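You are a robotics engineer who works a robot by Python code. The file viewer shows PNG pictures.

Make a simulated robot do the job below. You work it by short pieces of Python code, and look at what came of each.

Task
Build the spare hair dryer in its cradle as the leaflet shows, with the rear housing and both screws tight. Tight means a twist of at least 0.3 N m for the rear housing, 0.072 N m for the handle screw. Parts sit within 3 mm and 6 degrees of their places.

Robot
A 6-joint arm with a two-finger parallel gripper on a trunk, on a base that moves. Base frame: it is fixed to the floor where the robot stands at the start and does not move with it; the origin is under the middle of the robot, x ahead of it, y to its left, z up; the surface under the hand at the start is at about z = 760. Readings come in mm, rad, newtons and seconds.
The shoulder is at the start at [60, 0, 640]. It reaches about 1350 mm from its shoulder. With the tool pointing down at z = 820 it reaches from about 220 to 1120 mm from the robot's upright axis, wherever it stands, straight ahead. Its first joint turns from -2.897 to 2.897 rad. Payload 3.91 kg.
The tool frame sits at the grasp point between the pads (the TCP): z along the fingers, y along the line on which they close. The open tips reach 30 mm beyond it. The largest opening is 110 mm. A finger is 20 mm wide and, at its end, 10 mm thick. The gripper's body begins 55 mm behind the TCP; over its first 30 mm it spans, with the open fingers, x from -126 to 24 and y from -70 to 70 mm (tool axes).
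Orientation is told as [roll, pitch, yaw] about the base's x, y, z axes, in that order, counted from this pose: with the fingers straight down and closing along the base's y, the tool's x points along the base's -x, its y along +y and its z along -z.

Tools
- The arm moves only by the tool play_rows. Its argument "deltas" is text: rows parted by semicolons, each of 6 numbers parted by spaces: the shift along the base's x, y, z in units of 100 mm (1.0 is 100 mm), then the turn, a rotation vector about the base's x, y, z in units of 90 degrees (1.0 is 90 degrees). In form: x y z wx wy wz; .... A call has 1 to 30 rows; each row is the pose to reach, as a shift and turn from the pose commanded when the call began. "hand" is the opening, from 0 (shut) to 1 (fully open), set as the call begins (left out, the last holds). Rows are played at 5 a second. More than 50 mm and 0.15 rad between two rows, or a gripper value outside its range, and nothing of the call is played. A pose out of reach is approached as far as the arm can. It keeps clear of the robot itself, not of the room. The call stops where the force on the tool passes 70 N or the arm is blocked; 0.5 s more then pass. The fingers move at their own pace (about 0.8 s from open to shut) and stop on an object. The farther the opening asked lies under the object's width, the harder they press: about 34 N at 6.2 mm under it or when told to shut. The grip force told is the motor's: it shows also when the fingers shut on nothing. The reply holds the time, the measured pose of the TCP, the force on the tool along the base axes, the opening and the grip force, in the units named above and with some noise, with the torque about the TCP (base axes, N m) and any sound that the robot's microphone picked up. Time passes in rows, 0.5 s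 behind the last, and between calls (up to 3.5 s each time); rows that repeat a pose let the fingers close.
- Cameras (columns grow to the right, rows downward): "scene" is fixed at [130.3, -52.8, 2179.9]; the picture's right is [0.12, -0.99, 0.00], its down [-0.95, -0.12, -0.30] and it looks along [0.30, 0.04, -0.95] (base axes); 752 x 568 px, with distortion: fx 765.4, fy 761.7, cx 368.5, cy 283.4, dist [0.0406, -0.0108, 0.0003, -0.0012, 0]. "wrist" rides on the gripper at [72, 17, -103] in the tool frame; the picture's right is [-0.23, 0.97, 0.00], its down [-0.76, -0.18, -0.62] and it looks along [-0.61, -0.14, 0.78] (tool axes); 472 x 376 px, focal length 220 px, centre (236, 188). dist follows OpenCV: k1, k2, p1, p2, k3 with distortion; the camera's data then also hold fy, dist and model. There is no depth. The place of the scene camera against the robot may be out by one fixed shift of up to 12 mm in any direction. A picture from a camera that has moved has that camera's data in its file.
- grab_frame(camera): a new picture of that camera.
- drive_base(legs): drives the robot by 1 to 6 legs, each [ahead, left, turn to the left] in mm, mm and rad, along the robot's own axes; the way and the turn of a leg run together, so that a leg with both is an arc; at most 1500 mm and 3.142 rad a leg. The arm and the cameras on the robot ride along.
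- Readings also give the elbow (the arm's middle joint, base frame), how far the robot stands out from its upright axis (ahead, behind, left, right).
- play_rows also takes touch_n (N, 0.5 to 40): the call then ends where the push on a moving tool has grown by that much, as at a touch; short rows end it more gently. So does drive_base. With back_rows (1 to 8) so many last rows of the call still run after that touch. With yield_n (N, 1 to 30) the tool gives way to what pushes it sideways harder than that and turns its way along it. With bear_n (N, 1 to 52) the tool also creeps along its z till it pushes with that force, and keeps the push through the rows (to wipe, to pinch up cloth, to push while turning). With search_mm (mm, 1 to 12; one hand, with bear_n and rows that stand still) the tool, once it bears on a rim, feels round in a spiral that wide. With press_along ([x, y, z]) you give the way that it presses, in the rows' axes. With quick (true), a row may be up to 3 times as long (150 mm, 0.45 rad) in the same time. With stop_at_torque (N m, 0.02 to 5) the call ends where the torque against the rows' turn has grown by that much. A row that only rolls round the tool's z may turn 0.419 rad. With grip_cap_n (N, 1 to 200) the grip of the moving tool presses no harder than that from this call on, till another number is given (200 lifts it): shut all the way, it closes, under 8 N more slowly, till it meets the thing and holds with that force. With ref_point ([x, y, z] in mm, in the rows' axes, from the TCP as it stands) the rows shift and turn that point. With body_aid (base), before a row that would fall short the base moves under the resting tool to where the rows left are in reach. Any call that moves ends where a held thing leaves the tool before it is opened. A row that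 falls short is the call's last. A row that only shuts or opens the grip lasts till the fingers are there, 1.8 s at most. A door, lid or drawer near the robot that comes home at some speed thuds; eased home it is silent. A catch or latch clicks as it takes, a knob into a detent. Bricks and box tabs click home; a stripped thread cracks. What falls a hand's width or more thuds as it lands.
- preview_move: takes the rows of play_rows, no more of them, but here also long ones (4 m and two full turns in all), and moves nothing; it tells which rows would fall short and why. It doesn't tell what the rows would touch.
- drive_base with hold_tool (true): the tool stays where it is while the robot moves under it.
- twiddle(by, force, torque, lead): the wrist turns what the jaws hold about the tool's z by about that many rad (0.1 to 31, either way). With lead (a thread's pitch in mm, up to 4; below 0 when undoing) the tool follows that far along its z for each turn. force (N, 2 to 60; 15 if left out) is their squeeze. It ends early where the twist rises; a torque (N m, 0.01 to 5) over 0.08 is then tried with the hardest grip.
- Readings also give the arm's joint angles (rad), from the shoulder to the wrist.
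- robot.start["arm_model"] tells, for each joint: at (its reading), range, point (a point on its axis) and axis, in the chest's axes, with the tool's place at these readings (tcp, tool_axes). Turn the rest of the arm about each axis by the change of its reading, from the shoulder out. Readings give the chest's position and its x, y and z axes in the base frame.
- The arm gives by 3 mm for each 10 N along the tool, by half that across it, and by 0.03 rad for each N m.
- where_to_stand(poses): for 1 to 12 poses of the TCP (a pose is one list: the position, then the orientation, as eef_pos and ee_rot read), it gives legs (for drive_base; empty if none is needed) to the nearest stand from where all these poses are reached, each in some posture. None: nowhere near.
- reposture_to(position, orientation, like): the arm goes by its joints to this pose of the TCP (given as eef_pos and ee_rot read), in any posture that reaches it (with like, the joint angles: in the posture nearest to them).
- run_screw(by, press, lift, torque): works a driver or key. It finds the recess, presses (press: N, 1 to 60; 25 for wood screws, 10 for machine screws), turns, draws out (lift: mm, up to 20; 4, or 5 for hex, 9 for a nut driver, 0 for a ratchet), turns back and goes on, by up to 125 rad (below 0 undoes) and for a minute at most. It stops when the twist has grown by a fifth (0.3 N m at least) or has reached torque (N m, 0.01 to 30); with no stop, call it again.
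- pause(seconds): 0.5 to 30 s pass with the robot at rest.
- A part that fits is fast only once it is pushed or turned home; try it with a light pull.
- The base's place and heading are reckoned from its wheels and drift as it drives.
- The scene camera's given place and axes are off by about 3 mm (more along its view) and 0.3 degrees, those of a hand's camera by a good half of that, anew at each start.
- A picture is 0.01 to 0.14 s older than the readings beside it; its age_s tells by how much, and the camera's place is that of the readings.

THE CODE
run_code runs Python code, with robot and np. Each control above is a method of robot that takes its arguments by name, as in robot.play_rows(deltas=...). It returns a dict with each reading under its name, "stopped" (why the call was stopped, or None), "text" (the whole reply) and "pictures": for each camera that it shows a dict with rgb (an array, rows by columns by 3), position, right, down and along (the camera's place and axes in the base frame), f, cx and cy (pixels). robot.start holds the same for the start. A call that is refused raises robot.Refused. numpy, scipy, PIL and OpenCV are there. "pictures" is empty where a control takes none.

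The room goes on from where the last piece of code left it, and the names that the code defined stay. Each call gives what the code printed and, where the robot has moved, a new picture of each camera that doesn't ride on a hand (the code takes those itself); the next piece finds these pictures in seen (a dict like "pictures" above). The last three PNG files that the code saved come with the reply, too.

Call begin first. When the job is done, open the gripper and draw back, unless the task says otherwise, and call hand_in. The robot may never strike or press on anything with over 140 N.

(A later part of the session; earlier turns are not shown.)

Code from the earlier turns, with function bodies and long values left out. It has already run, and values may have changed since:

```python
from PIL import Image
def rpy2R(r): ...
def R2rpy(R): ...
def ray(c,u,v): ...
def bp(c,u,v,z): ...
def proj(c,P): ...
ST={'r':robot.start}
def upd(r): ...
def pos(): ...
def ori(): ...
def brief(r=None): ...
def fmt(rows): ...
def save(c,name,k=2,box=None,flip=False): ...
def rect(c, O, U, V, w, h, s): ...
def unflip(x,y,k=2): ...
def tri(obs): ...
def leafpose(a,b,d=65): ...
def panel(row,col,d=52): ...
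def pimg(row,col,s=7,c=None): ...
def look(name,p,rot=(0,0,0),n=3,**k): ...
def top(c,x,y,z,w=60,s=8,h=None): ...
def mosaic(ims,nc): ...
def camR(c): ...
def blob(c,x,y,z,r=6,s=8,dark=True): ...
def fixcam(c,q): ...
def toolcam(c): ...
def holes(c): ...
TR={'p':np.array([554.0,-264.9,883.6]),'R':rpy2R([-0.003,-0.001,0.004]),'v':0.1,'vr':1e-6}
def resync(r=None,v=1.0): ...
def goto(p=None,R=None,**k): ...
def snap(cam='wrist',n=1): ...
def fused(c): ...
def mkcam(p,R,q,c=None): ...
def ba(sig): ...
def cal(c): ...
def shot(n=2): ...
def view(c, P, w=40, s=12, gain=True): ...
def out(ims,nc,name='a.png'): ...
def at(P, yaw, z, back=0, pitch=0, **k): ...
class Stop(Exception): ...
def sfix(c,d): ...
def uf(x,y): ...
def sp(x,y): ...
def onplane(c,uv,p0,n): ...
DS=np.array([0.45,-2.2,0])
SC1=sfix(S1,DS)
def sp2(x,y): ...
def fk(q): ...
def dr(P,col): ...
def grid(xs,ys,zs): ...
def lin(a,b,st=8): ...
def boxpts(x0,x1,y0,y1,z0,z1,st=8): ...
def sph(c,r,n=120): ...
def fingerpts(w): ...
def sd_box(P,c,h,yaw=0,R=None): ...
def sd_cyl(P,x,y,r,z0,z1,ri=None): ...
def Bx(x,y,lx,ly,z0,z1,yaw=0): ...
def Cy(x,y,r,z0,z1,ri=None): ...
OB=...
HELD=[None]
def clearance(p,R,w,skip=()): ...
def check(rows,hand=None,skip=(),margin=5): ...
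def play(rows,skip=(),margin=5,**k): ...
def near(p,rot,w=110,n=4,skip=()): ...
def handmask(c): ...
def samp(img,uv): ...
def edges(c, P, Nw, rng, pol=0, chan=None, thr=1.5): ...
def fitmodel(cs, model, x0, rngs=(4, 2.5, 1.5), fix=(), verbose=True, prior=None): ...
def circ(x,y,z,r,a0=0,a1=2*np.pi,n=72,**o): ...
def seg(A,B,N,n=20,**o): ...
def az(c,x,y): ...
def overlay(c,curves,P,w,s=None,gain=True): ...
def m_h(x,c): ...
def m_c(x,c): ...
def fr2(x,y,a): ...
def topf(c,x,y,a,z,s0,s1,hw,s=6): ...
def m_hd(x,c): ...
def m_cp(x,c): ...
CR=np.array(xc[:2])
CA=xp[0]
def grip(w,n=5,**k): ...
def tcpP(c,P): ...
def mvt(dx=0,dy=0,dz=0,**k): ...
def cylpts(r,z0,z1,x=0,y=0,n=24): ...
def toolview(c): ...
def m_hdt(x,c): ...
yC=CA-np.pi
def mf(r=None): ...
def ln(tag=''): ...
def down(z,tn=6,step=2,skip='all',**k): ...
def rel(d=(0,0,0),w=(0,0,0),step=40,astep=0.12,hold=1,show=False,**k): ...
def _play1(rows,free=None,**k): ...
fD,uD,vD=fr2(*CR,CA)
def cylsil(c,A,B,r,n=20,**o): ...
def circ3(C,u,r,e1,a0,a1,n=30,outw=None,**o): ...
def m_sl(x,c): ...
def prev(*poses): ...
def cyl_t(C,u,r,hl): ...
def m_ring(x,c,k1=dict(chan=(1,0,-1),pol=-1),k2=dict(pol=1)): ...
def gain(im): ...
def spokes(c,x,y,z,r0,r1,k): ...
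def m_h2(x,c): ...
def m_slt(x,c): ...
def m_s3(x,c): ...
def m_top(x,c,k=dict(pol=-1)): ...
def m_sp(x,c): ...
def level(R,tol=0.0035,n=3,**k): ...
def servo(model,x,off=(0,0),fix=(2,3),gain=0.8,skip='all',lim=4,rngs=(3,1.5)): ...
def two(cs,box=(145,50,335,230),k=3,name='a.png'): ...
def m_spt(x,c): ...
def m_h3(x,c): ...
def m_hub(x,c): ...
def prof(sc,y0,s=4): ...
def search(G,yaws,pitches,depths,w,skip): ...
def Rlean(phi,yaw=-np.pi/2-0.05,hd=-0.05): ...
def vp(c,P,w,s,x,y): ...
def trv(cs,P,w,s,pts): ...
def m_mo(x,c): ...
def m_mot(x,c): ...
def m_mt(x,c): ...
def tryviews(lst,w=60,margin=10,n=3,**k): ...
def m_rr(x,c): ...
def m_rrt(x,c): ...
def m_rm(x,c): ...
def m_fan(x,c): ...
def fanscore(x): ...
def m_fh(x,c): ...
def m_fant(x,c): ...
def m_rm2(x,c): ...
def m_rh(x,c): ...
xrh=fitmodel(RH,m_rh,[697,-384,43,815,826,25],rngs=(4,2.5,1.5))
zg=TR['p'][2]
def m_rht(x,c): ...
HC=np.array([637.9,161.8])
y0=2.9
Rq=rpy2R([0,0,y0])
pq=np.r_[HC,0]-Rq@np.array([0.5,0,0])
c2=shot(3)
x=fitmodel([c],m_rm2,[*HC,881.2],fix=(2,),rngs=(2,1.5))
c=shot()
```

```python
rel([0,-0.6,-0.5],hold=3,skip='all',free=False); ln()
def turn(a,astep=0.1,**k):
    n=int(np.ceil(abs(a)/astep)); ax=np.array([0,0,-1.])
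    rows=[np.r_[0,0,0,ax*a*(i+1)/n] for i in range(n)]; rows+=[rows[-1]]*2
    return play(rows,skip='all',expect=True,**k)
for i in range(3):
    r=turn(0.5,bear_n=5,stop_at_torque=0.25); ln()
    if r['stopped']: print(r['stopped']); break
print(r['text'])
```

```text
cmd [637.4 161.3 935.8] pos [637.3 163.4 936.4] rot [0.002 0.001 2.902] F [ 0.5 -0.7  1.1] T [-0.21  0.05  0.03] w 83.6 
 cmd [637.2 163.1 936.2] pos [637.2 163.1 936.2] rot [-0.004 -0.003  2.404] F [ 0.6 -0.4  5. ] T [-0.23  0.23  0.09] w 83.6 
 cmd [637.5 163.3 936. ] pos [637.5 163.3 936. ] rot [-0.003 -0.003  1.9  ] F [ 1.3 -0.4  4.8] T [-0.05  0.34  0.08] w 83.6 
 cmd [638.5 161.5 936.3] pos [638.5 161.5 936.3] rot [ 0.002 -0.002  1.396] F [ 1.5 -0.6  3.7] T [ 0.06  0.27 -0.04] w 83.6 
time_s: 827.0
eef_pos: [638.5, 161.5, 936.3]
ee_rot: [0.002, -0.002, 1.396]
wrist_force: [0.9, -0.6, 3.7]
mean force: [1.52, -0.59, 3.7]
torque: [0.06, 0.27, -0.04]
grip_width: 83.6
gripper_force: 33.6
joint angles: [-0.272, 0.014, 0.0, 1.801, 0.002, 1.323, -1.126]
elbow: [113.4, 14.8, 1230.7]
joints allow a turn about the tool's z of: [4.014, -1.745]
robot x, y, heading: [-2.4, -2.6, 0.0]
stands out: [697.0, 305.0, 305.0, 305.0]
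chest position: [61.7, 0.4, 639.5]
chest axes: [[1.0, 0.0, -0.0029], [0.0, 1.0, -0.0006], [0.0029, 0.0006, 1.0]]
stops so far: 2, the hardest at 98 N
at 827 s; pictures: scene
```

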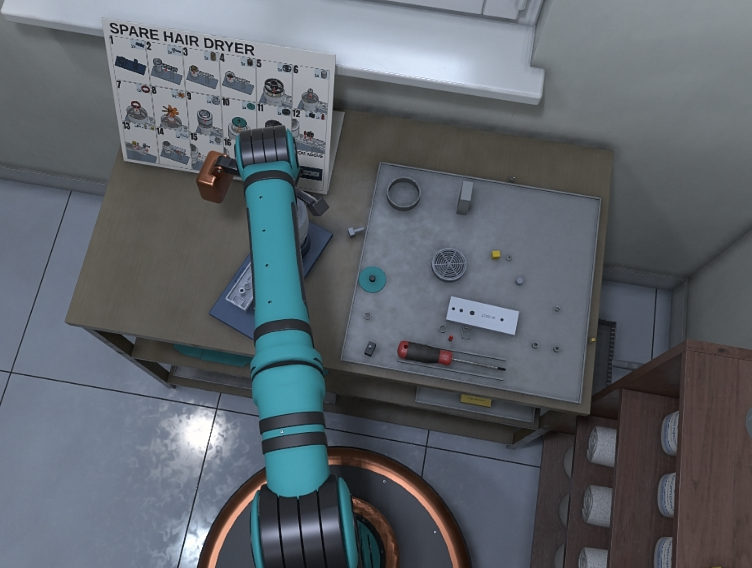

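```python
rel([0,0,1],skip='all',hold=1); grip(105,6); HELD[0]=None; ln()
OB['rearon']=Cy(*HC,42.6,873,944)
def m_rh2(x,c):
    a=az(c,x[0],x[1]); dz=x[2]-834.3
    return [circ(x[0],x[1],766+dz,42.14,a+2.3,a+4.0,n=40,pol=0),circ(x[0],x[1],816.2+dz,42.14,a-1.7,a-0.9,n=20,pol=-1),circ(x[0],x[1],816.2+dz,42.14,a+0.9,a+1.7,n=20,pol=-1),circ(x[0],x[1],x[2],27.8,a+1.8,a+4.5,n=40,pol=1)]
goto([*HC,936],[0,0,1.4],skip='all',hold=2); cs=[shot(3)]
goto([*HC,936],[0,0,2.9],skip='all',hold=2,astep=0.1,touch_n=4); level([0,0,2.9]); cs.append(shot(3)); ln()
x=fitmodel(cs,m_rh2,[*HC,943.5],rngs=(3,1.5))
c,e=servo(m_rh2,x,fix=(2,),gain=0.7)
grip(0,7); ln()
out([overlay(c,m_rh2(x,c),[*HC,915],115,5) for c in cs],2)
```

```text
cmd [638.5 161.5 937.3] pos [637.2 162.7 936.4] rot [-0.005 -0.004  1.399] F [ 0.1 -0.   0.5] T [0.04 0.   0.  ] w 105.2 
 cmd [637.7 161.7 935.6] pos [637.3 161.4 934.8] rot [-0.003  0.002  2.9  ] F [ 0.  -0.4  0.2] T [-0.01  0.   -0.01] w 105.2 
fit [637.864 160.654 945.133] n [67, 72] mad [0.44, 0.34]
target in tool [  0.96   0.23 -10.22] world [638.2 160.6]
 cmd [638.2 161.1 935.3] pos [638.1 160.6 934.3] rot [-0.003  0.     2.9  ] F [-0.   0.6  0.8] T [ 0.11 -0.02 -0.02] w 83.7
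at 836 s; pictures: scene, a.png
```

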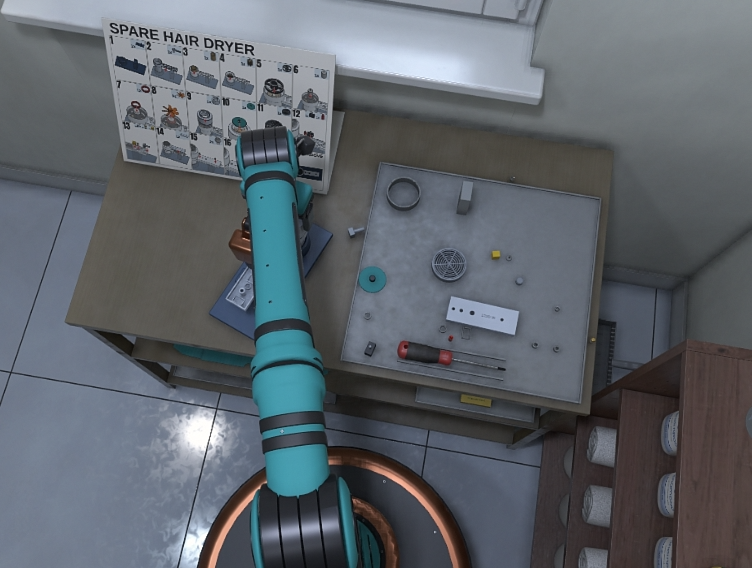

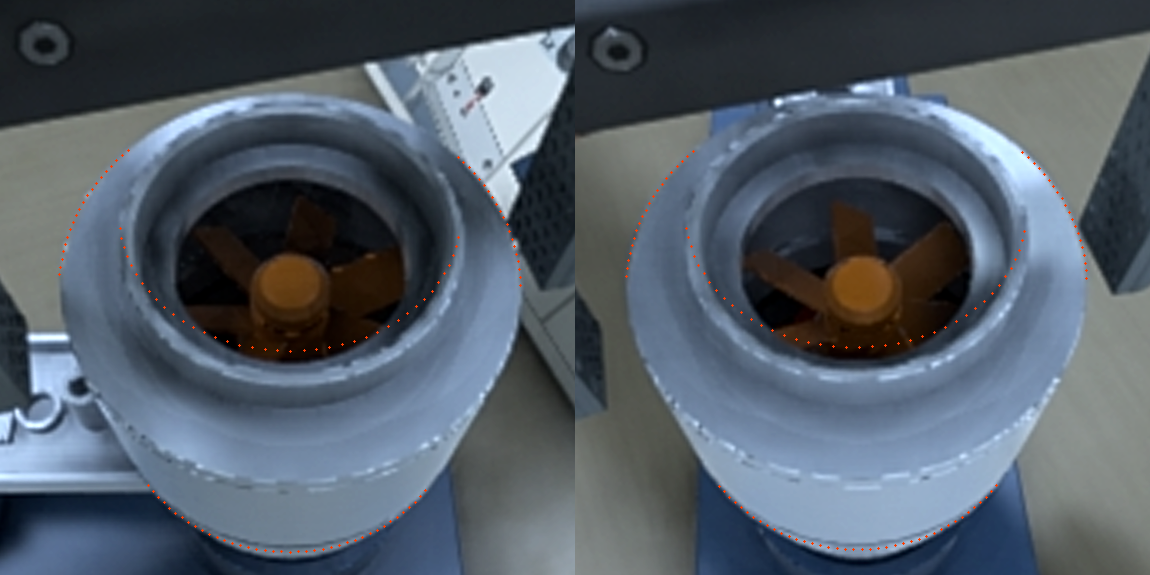

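```python
for i in range(5):
    r=turn(1.05,bear_n=6,stop_at_torque=0.25); ln()
    if r['stopped']: print(r['stopped']); break
```

```text
cmd [636.7 160.1 933.8] pos [636.7 160.1 933.8] rot [-0.004  0.001  1.857] F [ 0.6 -1.   5.9] T [0.03 0.   0.1 ] w 83.7 
 cmd [637.2 160.5 932.2] pos [637.2 160.5 932.2] rot [-0.002  0.001  0.802] F [-2.  -0.6  5.3] T [-0.02  0.13  0.07] w 83.7 
 cmd [636.7 162.7 932.5] pos [636.7 162.7 932.5] rot [-0.004  0.005 -0.24 ] F [-1.   2.   5.7] T [ 0.3  -0.05  0.05] w 83.7 
 cmd [637.1 162.6 932. ] pos [637.1 162.6 932. ] rot [-0.003  0.003 -1.295] F [0.3 1.5 5.4] T [-0.03 -0.06  0.06] w 83.7 
 cmd [639.6 160.6 930.8] pos [639.6 160.6 930.8] rot [-0.005  0.002 -2.345] F [ 0.7 -1.2  6.1] T [0.02 0.01 0.03] w 83.7
at 851 s; pictures: scene
```

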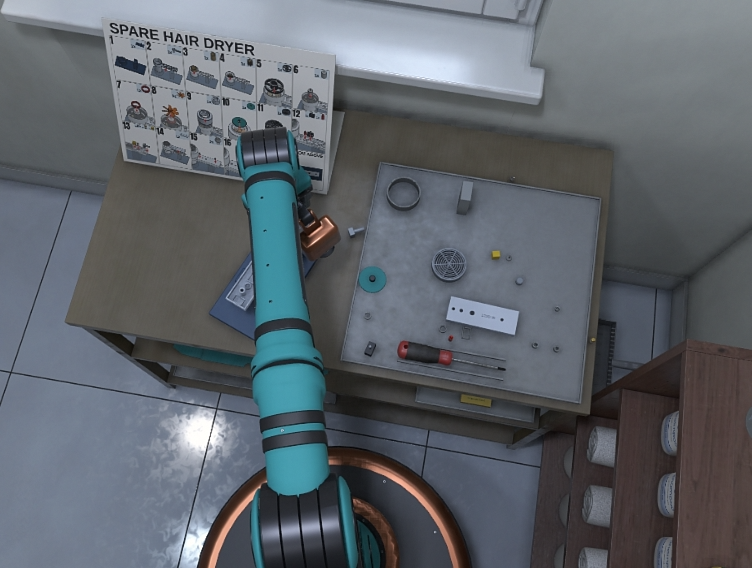

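```python
def restroke(z=933):
    rel([0,0,1.5],skip='all',hold=0,free=False); grip(105,5)
    goto([*HC,z],skip='all',hold=0)
    rel(w=[0,0,2.9-R2rpy(TR['R'])[2]],astep=0.14,skip='all',hold=1)
    goto([*HC,z],[0,0,2.9],skip='all',hold=2); level([0,0,2.9])
    c=shot(2); x=fitmodel([c],m_rh2,[*HC,941],rngs=(4,2,1.5)); e=tcpP(c,x); print(e)
    grip(0,7); ln()
restroke()
for i in range(7):
    r=turn(0.75,bear_n=8,stop_at_torque=0.2,astep=0.08); ln()
    if r['stopped']: print(r['stopped']); break
```

```text
fit [638.513 160.403 942.451] n [80] mad [0.32]
[ 0.302  0.96  -9.729]
 cmd [637.9 161.9 932.9] pos [638.6 162.2 932.5] rot [-0.002 -0.002  2.898] F [ 0.3 -0.6  0.6] T [ 0.01 -0.04  0.01] w 83.8 
 cmd [637.7 159.7 932.2] pos [637.7 159.7 932.2] rot [-0.005  0.     2.15 ] F [ 0.4 -1.7  7.3] T [0.05 0.01 0.09] w 83.8 
 cmd [637.4 159.7 931.8] pos [637.4 159.7 931.8] rot [-0.005  0.001  1.399] F [-1.  -1.5  7.6] T [ 0.01 -0.08  0.13] w 83.8 
 cmd [636.6 160.1 929.9] pos [636.6 160.1 929.9] rot [-0.006  0.001  0.652] F [ 0.1 -1.3  6.8] T [ 0.02 -0.02  0.12] w 83.8 
 cmd [638.  162.5 930.3] pos [638.  162.5 930.3] rot [-0.006 -0.001  0.444] F [1.4 0.9 2.1] T [-0.05  0.   -0.4 ] w 83.8 stopped in row 4: the torque grew by the amount asked; the commanded p
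stopped in row 4: the torque grew by the amount asked; the commanded pose is now the measured one
at 876 s; pictures: scene
```

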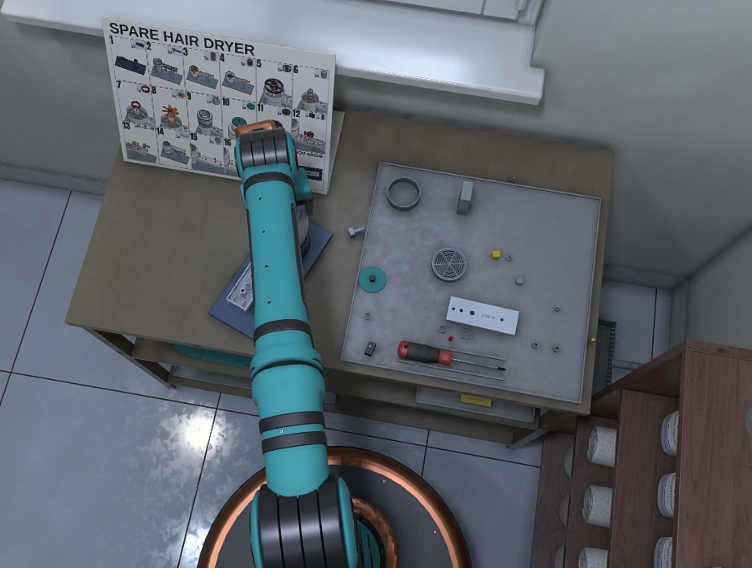

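```python
rel([0,0,-2.5],hold=3,skip='all',free=False); ln()
for i in range(16):
    r=rel(w=[0,0,-0.006],hold=3,skip='all',free=False); Tz=np.mean([upd(robot.pause(seconds=0.5))['torque'][2] for _ in range(2)]); print(i,ST['r']['ee_rot'],round(Tz,3),mf().round(1),[l for l in r['text'].split('\n') if 'heard' in l])
    if Tz>0.45: break
```

```text
cmd [638.  162.5 927.8] pos [638.  162.4 930.3] rot [-0.005 -0.003  0.446] F [0.5 2.4 5.8] T [ 0.    0.02 -0.26] w 83.8 
0 [-0.003, -0.002, 0.446] -0.045 [0.  2.  6.3] []
1 [-0.003, -0.002, 0.446] -0.03 [0.5 1.8 5.7] []
2 [-0.003, -0.001, 0.435] -0.01 [0.7 1.5 5.8] []
3 [-0.003, -0.001, 0.435] -0.01 [0.6 1.4 6. ] []
4 [-0.003, -0.005, 0.434] 0.195 [-0.1  1.3  5.9] []
5 [-0.002, -0.003, 0.425] 0.39 [ 1.  -0.8  8.1] []
6 [-0.004, -0.003, 0.425] 0.38 [ 1.  -0.6  5.5] []
7 [-0.006, 0.0, 0.421] 0.405 [ 0.8 -1.2  5.7] []
8 [-0.006, -0.001, 0.414] 0.425 [ 0.5 -1.3  6.3] []
9 [-0.007, -0.001, 0.408] 0.41 [ 0.8 -1.1  6.2] []
10 [-0.004, 0.0, 0.401] 0.355 [ 0.1 -1.8  6. ] []
11 [-0.005, 0.0, 0.398] 0.41 [ 1.  -1.6  5.8] []
12 [-0.005, 0.0, 0.39] 0.43 [ 0.7 -1.5  6. ] []
13 [-0.005, -0.001, 0.387] 0.425 [ 0.7 -1.2  6. ] []
14 [-0.006, 0.001, 0.379] 0.47 [ 0.6 -1.4  5.8] []
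at 906 s; pictures: scene
```

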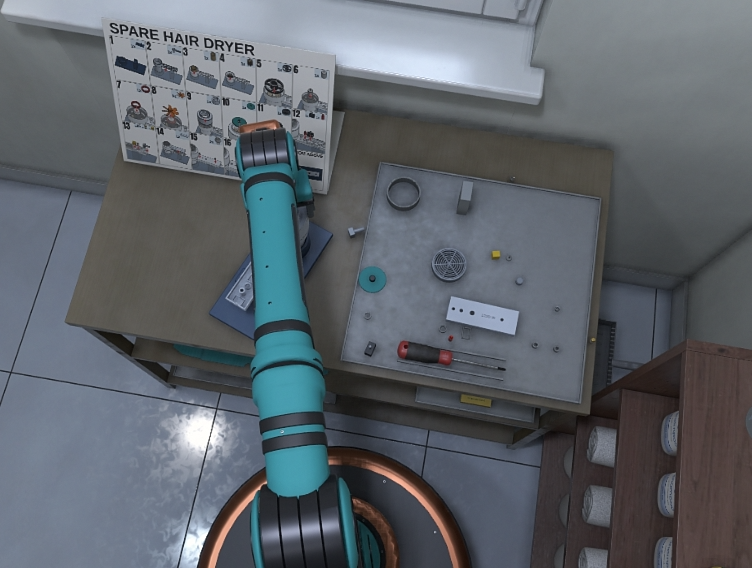

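```python
S3=sfix(snap('scene',8),DS)
a=gain(top(SC1,560,200,770,240,3)); b=gain(top(S3,560,200,770,240,3))
def m_cp2(x,c):
    f,u,v=fr2(x[0],x[1],x[2]); k=dict(chan=(1,0,-1),pol=1); z=769.6
    return [seg(f(110,-59.7,z),f(195,-59.7,z),-v,30,**k),seg(f(200,-55,z),f(200,20,z),u,30,**k),seg(f(-58,59.7,z),f(-20,59.7,z),v,15,**k),seg(f(-60,35,z),f(-60,58,z),-u,10,**k)]
for s in (SC1,S3): fitmodel([s],m_cp2,[*CR,CA],rngs=(4,2,1.5))
Image.fromarray(np.hstack([a,b])).save('a.png')
```

```text
fit [640.465 161.834   2.73 ] n [85] mad [0.1]
fit [640.505 161.804   2.729] n [85] mad [0.1]
at 906 s; pictures: a.png
```

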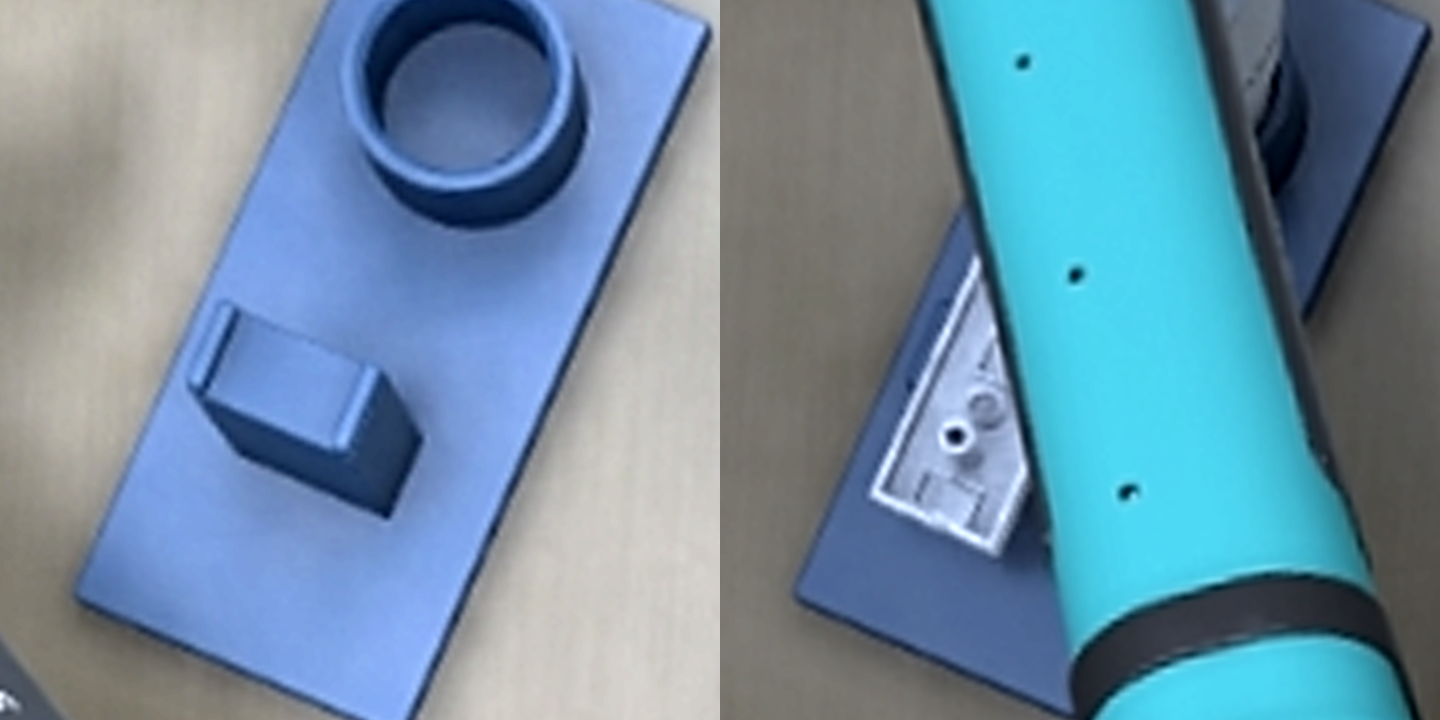

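```python
hist=[]
for i in range(12):
    r=rel(w=[0,0,-0.008],hold=3,skip='all',free=False); Tz=np.mean([r['torque'][2]]+[upd(robot.pause(seconds=0.5))['torque'][2] for _ in range(2)]); print(i,ST['r']['ee_rot'],round(Tz,3),mf().round(1),[l for l in r['text'].split('\n') if 'heard' in l])
    if Tz>0.54: break
rel([0,0,2],w=[0,0,0.012],hold=2,skip='all',free=False); ln()
grip(105,6); ln(); resync()
rel([0,0,60],step=8,skip='all',touch_n=4)
OB['rearon']=Cy(*HC,42.6,868,940)
RN=tryviews([([*HC,985],[0,0,yw]) for yw in (1.8,0.7,yC,-1.6)])
xrn=fitmodel(RN,m_rh2,[*HC,939],rngs=(3,2,1.5))
out([overlay(c,m_rh2(xrn,c),[*HC,910],115,3.4) for c in RN],4)
```

```text
0 [-0.005, -0.001, 0.372] 0.44 [ 0.6 -1.   6.1] []
1 [-0.003, -0.001, 0.36] 0.477 [-0.  -1.4  5.8] []
2 [-0.005, 0.001, 0.357] 0.447 [-3.4 -1.7  6. ] []
3 [-0.007, 0.001, 0.346] 0.483 [-0.2 -1.4  8.6] []
4 [-0.006, 0.0, 0.341] 0.487 [ 0.4 -1.5  6.2] []
5 [-0.005, 0.0, 0.331] 0.507 [-0.  -1.3  5.9] []
6 [-0.005, -0.001, 0.329] 0.503 [ 0.3 -1.2  6.1] []
7 [-0.007, 0.0, 0.319] 0.507 [ 0.6 -1.7  5.5] []
8 [-0.004, -0.002, 0.306] 0.523 [ 0.7 -1.4  5.6] []
9 [-0.003, 0.0, 0.298] 0.54 [-0.2  1.3  6.2] []
10 [-0.005, 0.002, 0.296] 0.53 [ 0.6 -0.8  6.2] []
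11 [-0.006, 0.001, 0.287] 0.537 [ 0.6 -1.4  5.6] []
 cmd [638.  162.5 929.8] pos [636.  160.4 931. ] rot [-0.008  0.002  0.288] F [ 0.8 -2.9  3.4] T [-0.01  0.    0.37] w 83.8 
 cmd [638.  162.5 929.8] pos [637.3 162.  929.7] rot [-0.007  0.004  0.288] F [ 0.1 -0.1 -0. ] T [-0.01  0.02 -0.02] w 104.7 
fit [637.828 160.096 940.903] n [102, 98, 100, 88] mad [0.2, 0.25, 0.38, 0.92]
at 946 s; pictures: scene, a.png
```

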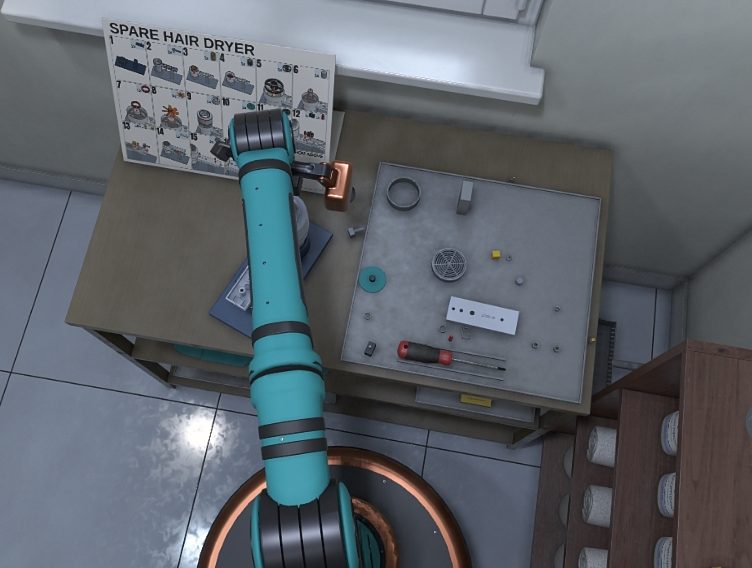

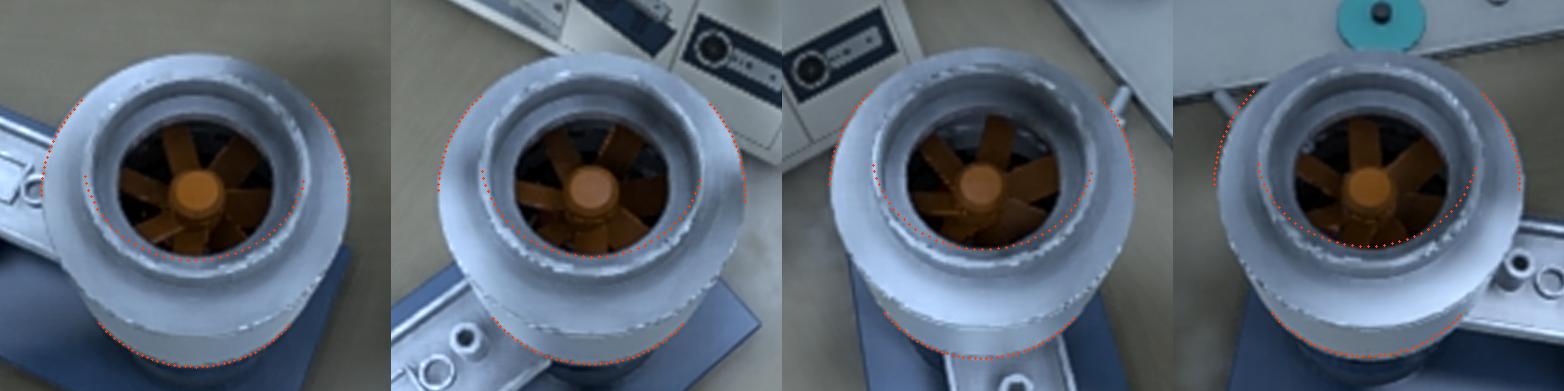

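```python
def m_neck(x,c):
    a=az(c,x[0],x[1]); return [circ(x[0],x[1],x[2],x[3],a-1.5,a+1.5,n=50,pol=1)]
xnk=fitmodel(RN,m_neck,[*xrn[:2],926,22],rngs=(4,2,1.5))
goto([600,20,990],[0,0,0]); goto([600,-20,860],[0,0,0],step=30)
FL=tryviews([([587,-5,835],[0,0,0]),([587,-5,835],[0,0,1.3]),([587,-5,835],[0,0,-1.5]),([632,-148,840],[0,0,-1.5]),([632,-148,840],[0,0,1.3]),([632,-148,840],[0,0,0]),([672,-148,842],[0,0,0])])
def m_fl(x,c):
    a=az(c,x[0],x[1]); k=dict(chan=(-1,0.5,0.5),pol=-1)
    return [circ(x[0],x[1],x[2],x[3],a-1.4,a+1.4,n=40,**k),circ(x[0],x[1],766,x[3],a+1.8,a+4.5,n=40,**k),circ(x[0],x[1],x[4],x[5],a-1.2,a+1.2,n=16,pol=1),circ(x[0],x[1],x[2],x[5],a+2,a+4.3,n=16,pol=1)]
xfl=fitmodel(FL[:3],m_fl,[587,-5,768,26,777,5],rngs=(4,2,1.5))
def m_gr(x,c):
    a=az(c,x[0],x[1]); return [circ(x[0],x[1],x[2],x[3],a-1.3,a+1.3,n=40,pol=-1),circ(x[0],x[1],766,x[3],a+2.1,a+4.2,n=40,pol=1),circ(x[0],x[1],x[2],x[3],a+2.1,a+4.2,n=40,pol=-1)]
xgr=fitmodel(FL[3:],m_gr,[632,-148,780,33],rngs=(4,2,1.5))
a_g,_=spokes(FL[-1],*xgr[:3],6,28,6); print(np.degrees(a_g))
out([overlay(c,m_fl(xfl,c),xfl[:3],80,4.8) for c in FL[:3]]+[overlay(RN[2],m_neck(xnk,RN[2]),xnk[:3],80,4.8)]+[overlay(c,m_gr(xgr,c),xgr[:3],80,4.8) for c in FL[3:]],4)
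```

```text
fit [637.741 160.417 923.348  21.277] n [46, 50, 45, 50] mad [0.22, 0.19, 0.37, 0.69]
skipped [587, -5, 835] would collide: {'housing': (np.float64(2.0), array([-127.,   37.,  -42.]), array([587.,  -5., 835.])), 'rearon': (np.float64(-0.5), array([-127.,   37.,  -42.]), array([587.,  -5., 835.]))}
fit [586.362  -6.014 769.198  26.079 776.901   5.611] n [112, 112, 0] mad [0.11, 0.1, None]
fit [ 633.097 -149.914  779.937   33.356] n [82, 115, 85] mad [0.2, 0.2, 0.21]
-20.860856504769284
at 966 s; pictures: scene, a.png
```

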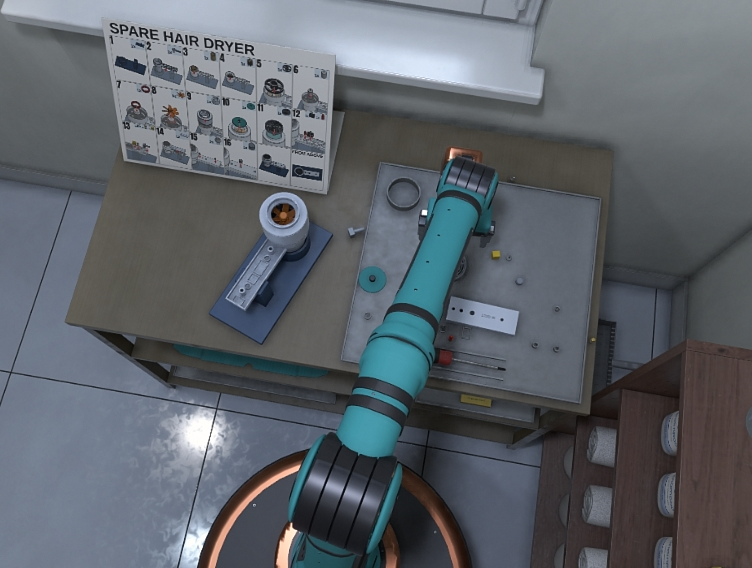

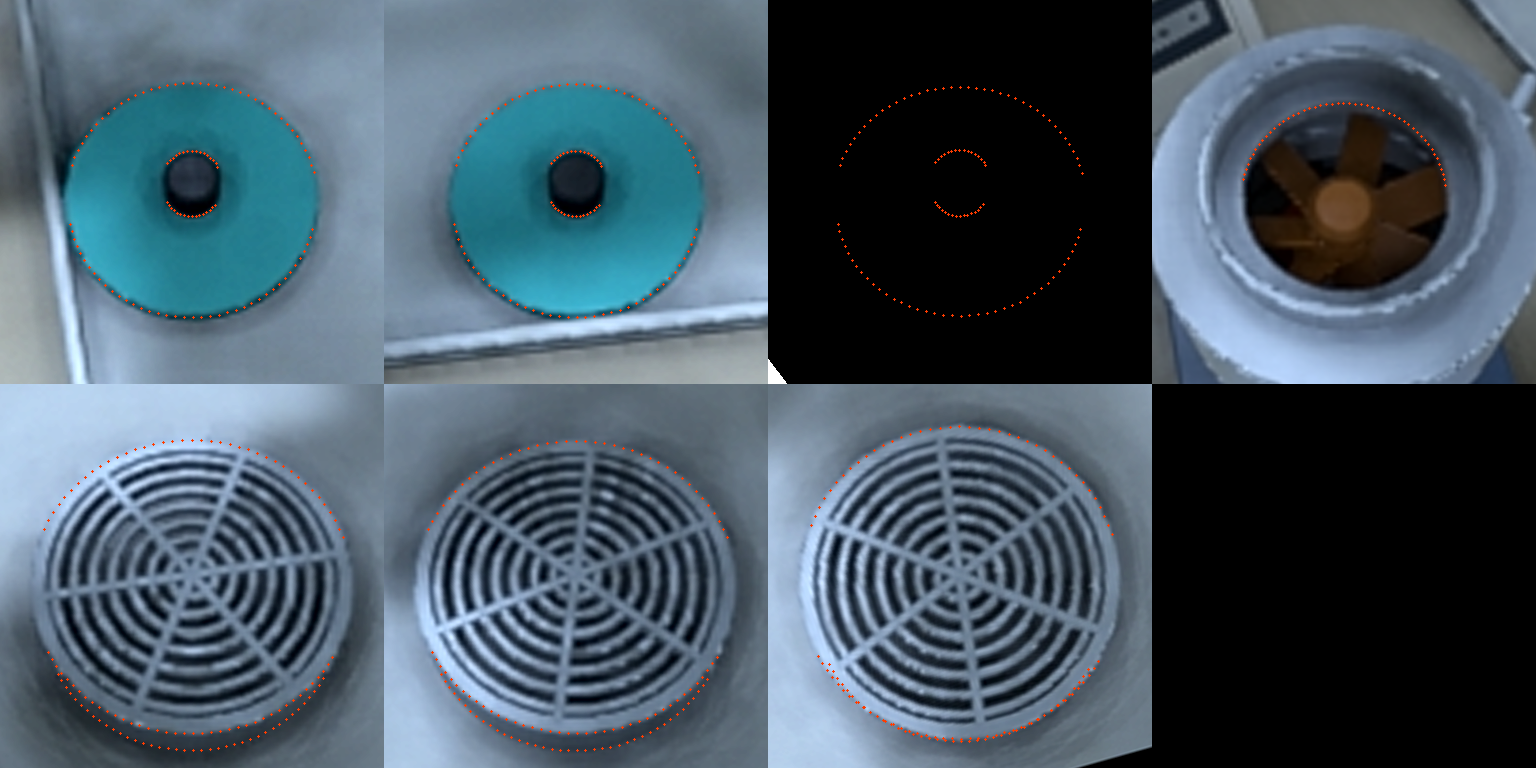

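```python
OB['grille']=Cy(*xgr[:2],33.5,760,780); NC=np.array([637.8,160.4])
goto([*xfl[:2],850],[0,0,yC]); grip(26,5)
goto([*xfl[:2],803],step=5,touch_n=3,skip=('filt',),hold=2); level([0,0,yC])
c,e=servo(m_fl,xfl,fix=(2,3,4,5))
r=down(795,2,step=1); ln(); rel([0,0,1.3],skip='all',hold=2)
grip(0,8,grip_cap_n=20); ln(); zg=TR['p'][2]
rel([0,0,20],step=4,skip='all',hold=2); c2=shot(3)
def m_flt(x,c):
    k=dict(chan=(-1,0.5,0.5),pol=-1); return [circ(x[0],x[1],zg-769.2,26.08,np.pi-0.6,np.pi+0.6,n=20,**k),circ(x[0],x[1],zg-766,26.08,-1.2,1.5,n=40,**k)]
xt=fitmodel([toolview(c2)],m_flt,[0,0],rngs=(2,1.5))
del OB['filt']; HELD[0]=cylpts(26,30,35)
rel([0,0,175],step=30,skip=('tray',)); goto([*NC,995],[0,0,yC],step=30); goto([*NC,980],step=5,hold=2,skip=('rearon',)); level([0,0,yC]); ln()
c3,e=servo(m_rh2,xrn,off=xt,fix=(2,),gain=0)
two([c2,c3],(155,60,325,220),4)
```

```text
target in tool [-0.84 -0.12 33.71] world [586.4  -6.1]
 cmd [586.9  -6.4 798.9] pos [586.4  -4.8 798.9] rot [-0.003  0.006 -0.404] F [-1.4  0.3  1.3] T [ 0.01 -0.01  0.  ] w 26.3 stopped in row 7: the force on the tool changed by as much as was aske
 cmd [586.3  -6.4 800.8] pos [585.1  -6.  803.3] rot [ 0.002  0.    -0.407] F [-0.1 -0.   0.2] T [ 0.01 -0.01  0.01] w 10.7 
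fit [ 1.052 -0.198] n [42] mad [0.22]
 cmd [638.  160.5 980.1] pos [638.  160.8 980.3] rot [ 0.004 -0.005 -0.411] F [0.  0.1 0.1] T [ 0.01 -0.01  0.  ] w 10.7 
target in tool [ 0.25 -0.76 39.27] world [637.9 159.9]
at 989 s; pictures: scene, a.png
```

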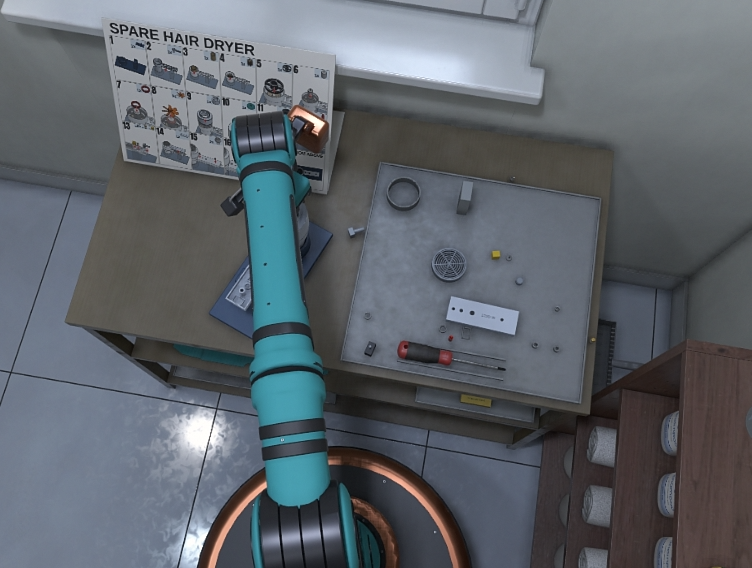

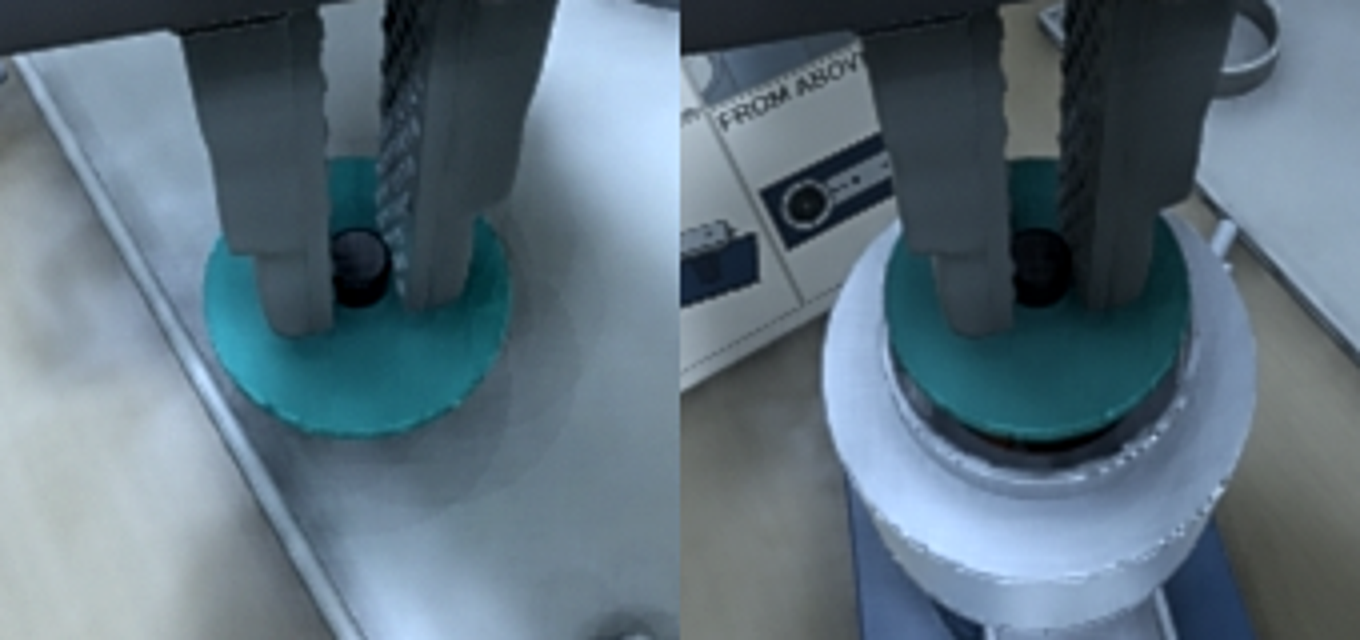

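```python
mvt(-0.6,-0.4,0,skip='all',hold=1)
r=down(950,3,step=1); ln(); print('disc bottom',TR['p'][2]-(zg-766))
c=shot(); two([c],(155,60,325,220),4)
```

```text
cmd [638.5 160.  958.8] pos [638.3 159.4 958.8] rot [ 0.005 -0.005 -0.411] F [0.3 0.4 1.2] T [0.   0.02 0.  ] w 10.7 stopped in row 25: the force on the tool changed by as much as was ask
disc bottom 923.9507132690129
at 995 s; pictures: scene, a.png
```

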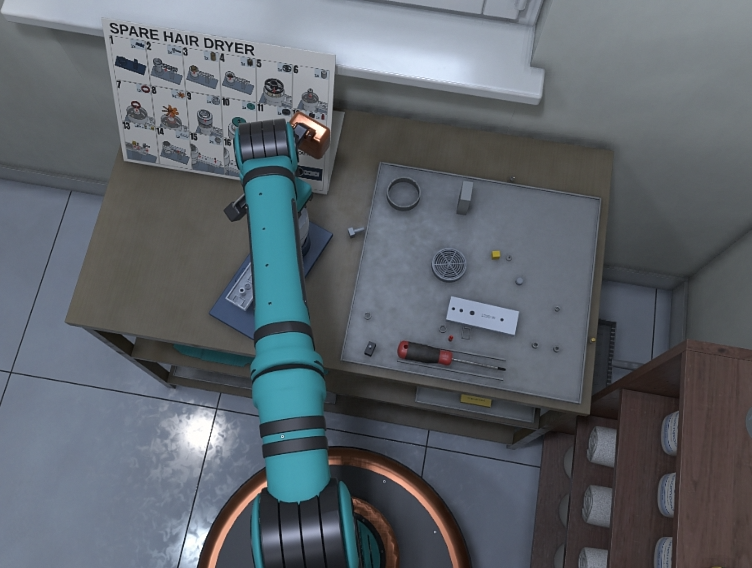

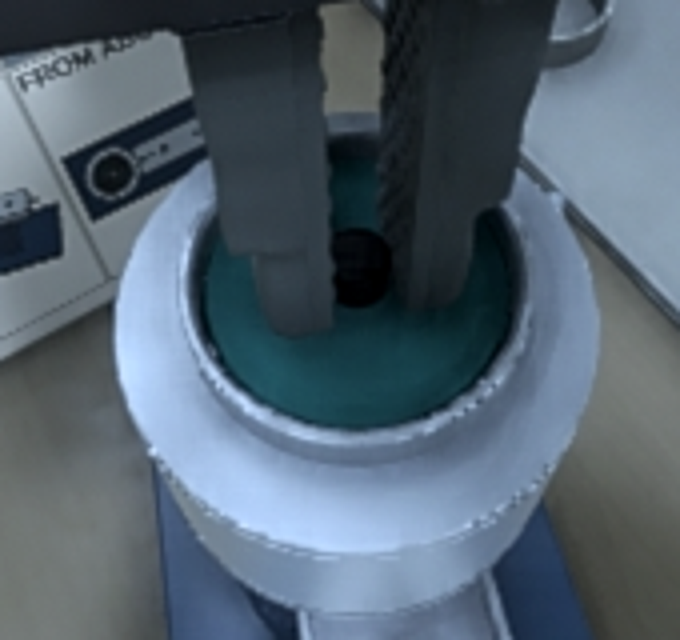

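```python
r=down(TR['p'][2]-4,6,step=1); ln()
grip(19,5); HELD[0]=None; rel([0,0,30],step=5,skip='all'); grip(84,5)
RN2=tryviews([([*NC,985],[0,0,yw]) for yw in (yC,-1.7,1.0)])
def m_fl2(x,c):
    a=az(c,x[0],x[1]); k=dict(chan=(-1,0.5,0.5),pol=-1)
    return [circ(x[0],x[1],x[2],26.1,a-1.4,a+1.4,n=40,**k),circ(x[0],x[1],x[2]+7.7,5.6,a-1.2,a+1.2,n=16,pol=1),circ(x[0],x[1],x[2],5.6,a+2,a+4.3,n=16,pol=1)]
xf2=fitmodel(RN2,m_fl2,[*NC,927],rngs=(3,2,1.5))
out([overlay(c,m_fl2(xf2,c),xf2[:3],100,4) for c in RN2],3)
ygr=a_g
goto([633,-60,990],[0,0,ygr]); goto([*xgr[:2],850],[0,0,ygr],step=30)
goto([*xgr[:2],799],step=5,touch_n=3,skip=('tray',),hold=2,margin=2); level([0,0,ygr])
c,e=servo(m_gr,xgr,fix=(2,3))
grip(0,8,grip_cap_n=25); ln(); zg=TR['p'][2]
rel([0,0,20],step=4,skip='all',hold=2); c2=shot(3)
def m_grt(x,c): return [circ(x[0],x[1],zg-780,33.35,np.pi-0.9,np.pi+0.9,n=30,pol=-1),circ(x[0],x[1],zg-766,33.35,-0.9,1.2,n=40,pol=1),circ(x[0],x[1],zg-780,33.35,-0.9,1.2,n=40,pol=-1)]
xt=fitmodel([toolview(c2)],m_grt,[0,0],rngs=(2,1.5))
two([c,c2],(155,60,325,220),3,'b.png')
```

```text
cmd [638.5 160.  958.8] pos [638.2 159.4 958.8] rot [ 0.005 -0.005 -0.413] F [-0.3  0.   1. ] T [-0.01  0.   -0.02] w 10.7 stopped in row 5: the force on the tool changed by as much as was aske
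fit [638.361 159.636 926.496] n [72, 72, 72] mad [0.3, 0.2, 0.1]
target in tool [ 0.69 -0.31 19.35] world [ 632.7 -149.4]
 cmd [ 632.6 -149.6  799.2] pos [ 632.4 -149.6  799.6] rot [ 0.     0.001 -0.365] F [-0.   0.3  0.6] T [-0.03 -0.01  0.02] w 65.4 
fit [-0.217  0.021] n [77] mad [0.22]
at 1025 s; pictures: scene, a.png, b.png
```

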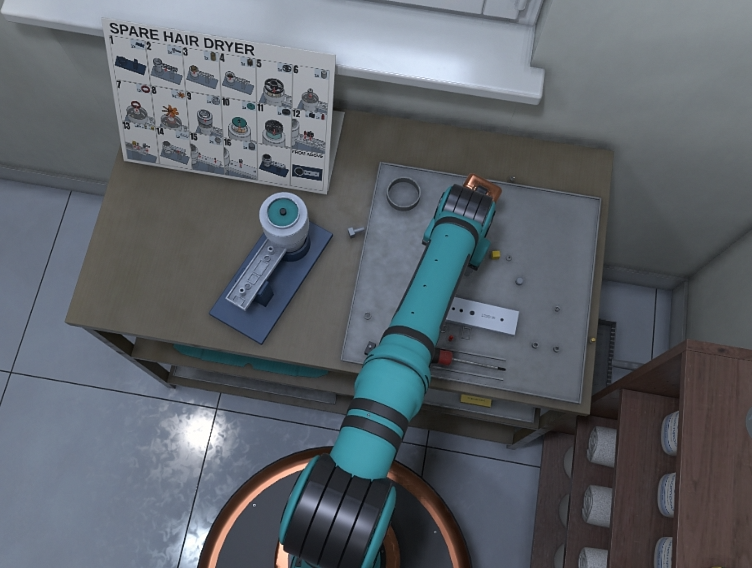

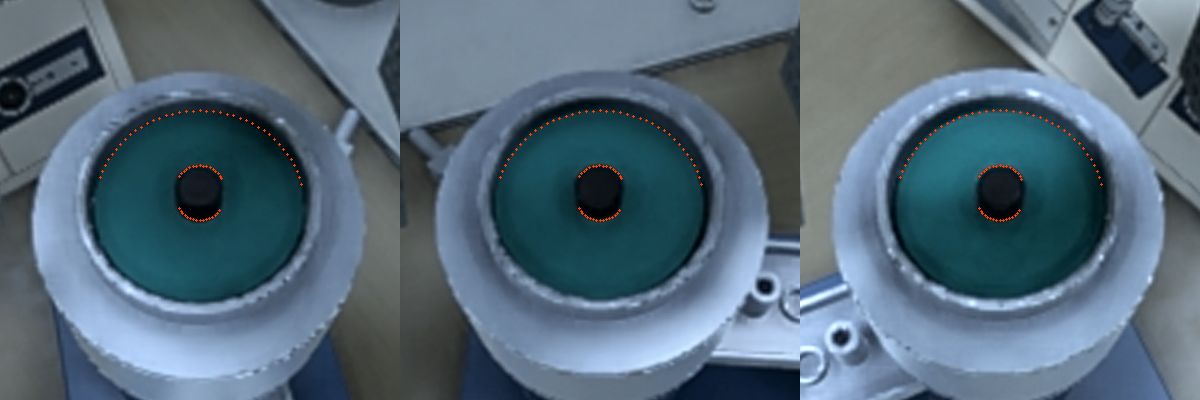

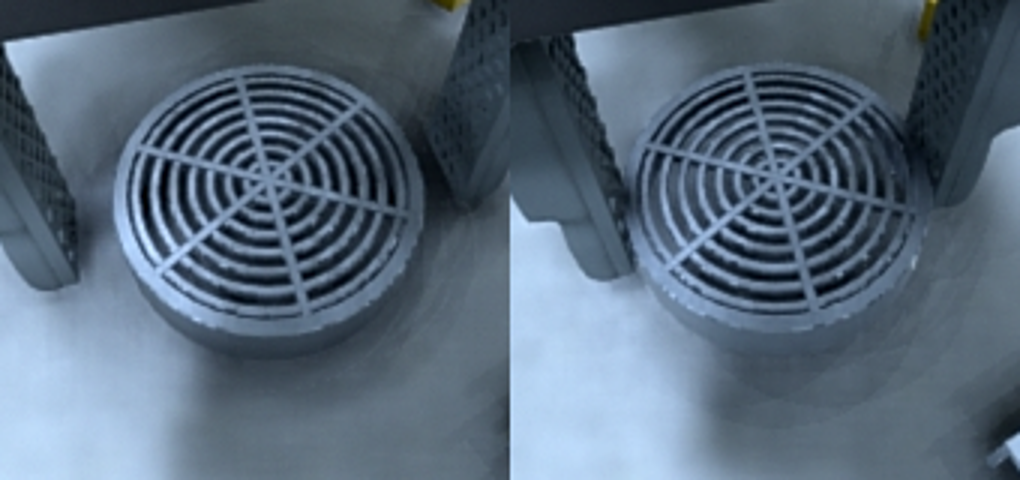

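```python
del OB['grille']; HELD[0]=cylpts(33.4,19,33.5); NC=np.array([638.1,160.0])
rel([0,0,175],step=30,skip=('tray',)); goto([*NC,995],[0,0,yC],step=30); goto([*NC,976],step=5,hold=2,skip=('rearon',)); level([0,0,yC]); ln()
def m_rh3(x,c):
    a=az(c,x[0],x[1]); dz=x[2]-834.3
    return [circ(x[0],x[1],766+dz,42.14,a+2.3,a+4.0,n=40,pol=0),circ(x[0],x[1],816.2+dz,42.14,a+1.3,a+1.9,n=20,pol=-1),circ(x[0],x[1],816.2+dz,42.14,a-1.9,a-1.3,n=20,pol=-1)]
xref=fitmodel(RN2+RN,m_rh3,xrn,rngs=(2,1.5))
c3,e=servo(m_rh3,xref,off=xt,fix=(2,),gain=0.6)
r=down(945,4,step=1); ln(); print('grille bottom',TR['p'][2]-(zg-766))
c=shot(); two([c3,c],(155,60,325,220),3)
```

```text
cmd [638.  160.3 976.1] pos [639.8 160.6 975.7] rot [ 0.    -0.001 -0.402] F [ 0.4 -0.1  0. ] T [0.   0.02 0.  ] w 65.4 
fit [637.962 160.142 940.415] n [80, 80, 80, 78, 68, 80, 54] mad [0.32, 0.19, 0.34, 0.15, 0.28, 0.3, 1.12]
target in tool [ 0.56 -0.51 35.55] world [638.4 160.1]
 cmd [637.6 160.1 958.2] pos [638.  160.6 958.2] rot [ 0.001 -0.001 -0.402] F [-1.   0.5  4.3] T [ 0.1  -0.02 -0.04] w 65.4 stopped in row 22: the force on the tool changed by as much as was ask heard: snap
grille bottom 925.0472151217701
at 1039 s; pictures: scene, a.png
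```

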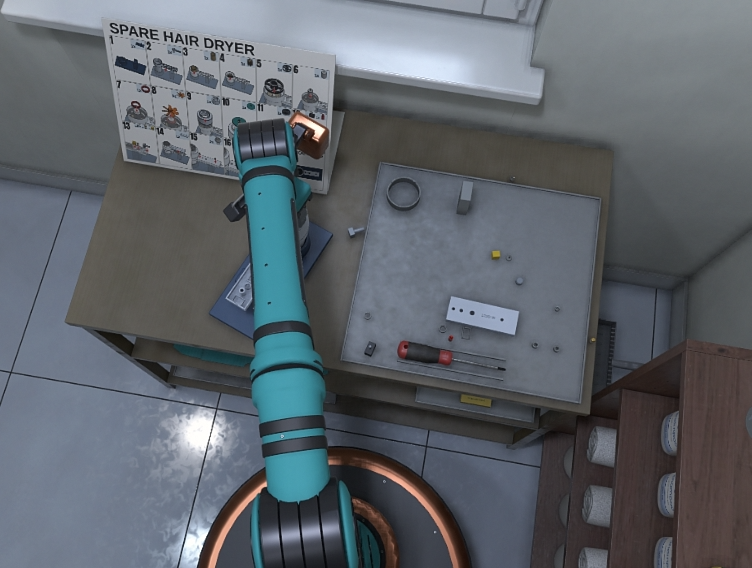

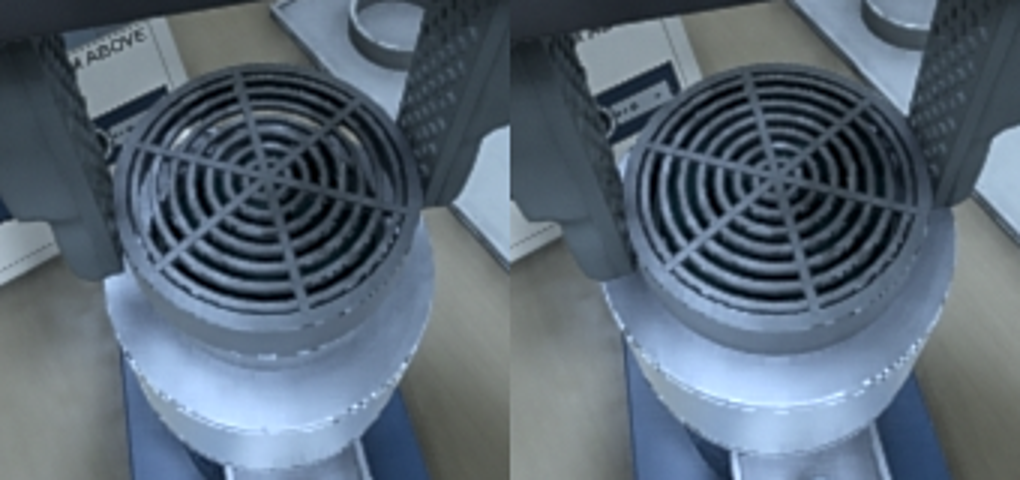

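```python
r=down(TR['p'][2]-6,10,step=1); ln()
grip(86,5); HELD[0]=None; rel([0,0,30],step=5,skip='all'); grip(100,4)
OB['rearon']=Cy(*NC,42.6,868,922); OB['grilleon']=Cy(*NC,36,920,940)
for k in ('fanin','fanhub','motorin','shaftin'): OB.pop(k)
goto(fD(110,0,985),[0,0,yC])
DV=tryviews([(fD(s,t,z),[0,0,yw]) for s,t,z,yw in ((120,0,930,yC),(150,0,930,yC),(100,0,915,yC-1.57),(140,0,915,yC-1.57),(120,-30,915,yC-1.57),(120,0,930,yC),(140,0,915,yC+1.57),(100,0,915,yC+1.57),(120,30,915,yC+1.57))],margin=8)
def m_boss(x,c):
    return [circ(x[0],x[1],x[4],x[5],n=24,pol=1),circ(x[2],x[3],x[4],x[5],n=24,pol=1)]
xb=fitmodel(DV,m_boss,[*fD(52.5,0,0)[:2],*fD(146.5,0,0)[:2],866.5,2.7],rngs=(3,1.5,1.2))
d=xb[2:4]-xb[:2]; HA=np.arctan2(d[1],d[0]); print(np.linalg.norm(d),HA,(xb[:2]-HC)@uD[:2],(xb[:2]-HC)@vD[:2])
HO_=xb[:2]-52.5*d/np.linalg.norm(d); fH,uH,vH=fr2(*HO_,HA)
out([topf(c,*HO_,HA,851,40,180,24,5.6) for c in DV[:8]],2)
```

```text
cmd [637.6 160.1 958.4] pos [638.2 160.8 958.4] rot [ 0.    -0.001 -0.402] F [-1.  -0.3  2.3] T [ 0.05 -0.02 -0.01] w 65.4 stopped in row 7: the force on the tool changed by as much as was aske
skipped [546.824 200.572 915.   ] would collide: {'rearon': (np.float64(-8.0), array([-3., 65.,  2.]), array([547., 201., 915.])), 'housing': (np.float64(-1.0), array([-6., 60., 30.]), array([547., 201., 915.])), 'grilleon': (np.float64(-1.4), array([ -3.,  65., -23.]), array([547., 201., 915.]))}
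skipped [546.824 200.572 915.   ] would collide: {'rearon': (np.float64(-7.9), array([  3., -65.,   2.]), array([547., 201., 915.])), 'housing': (np.float64(-1.0), array([ -6., -60.,  30.]), array([547., 201., 915.])), 'grilleon': (np.float64(-1.3), array([  3., -65., -23.]), array([547., 201., 915.]))}
fit [589.313 181.091 504.122 218.973 866.598   2.717] n [48, 24, 48, 24, 46, 48, 24] mad [0.3, 0.29, 0.2, 0.25, 0.4, 0.22, 0.39]
93.23442832425317 2.7231736151452717 52.25531498283838 1.4772992570052557
at 1060 s; pictures: scene, a.png
```

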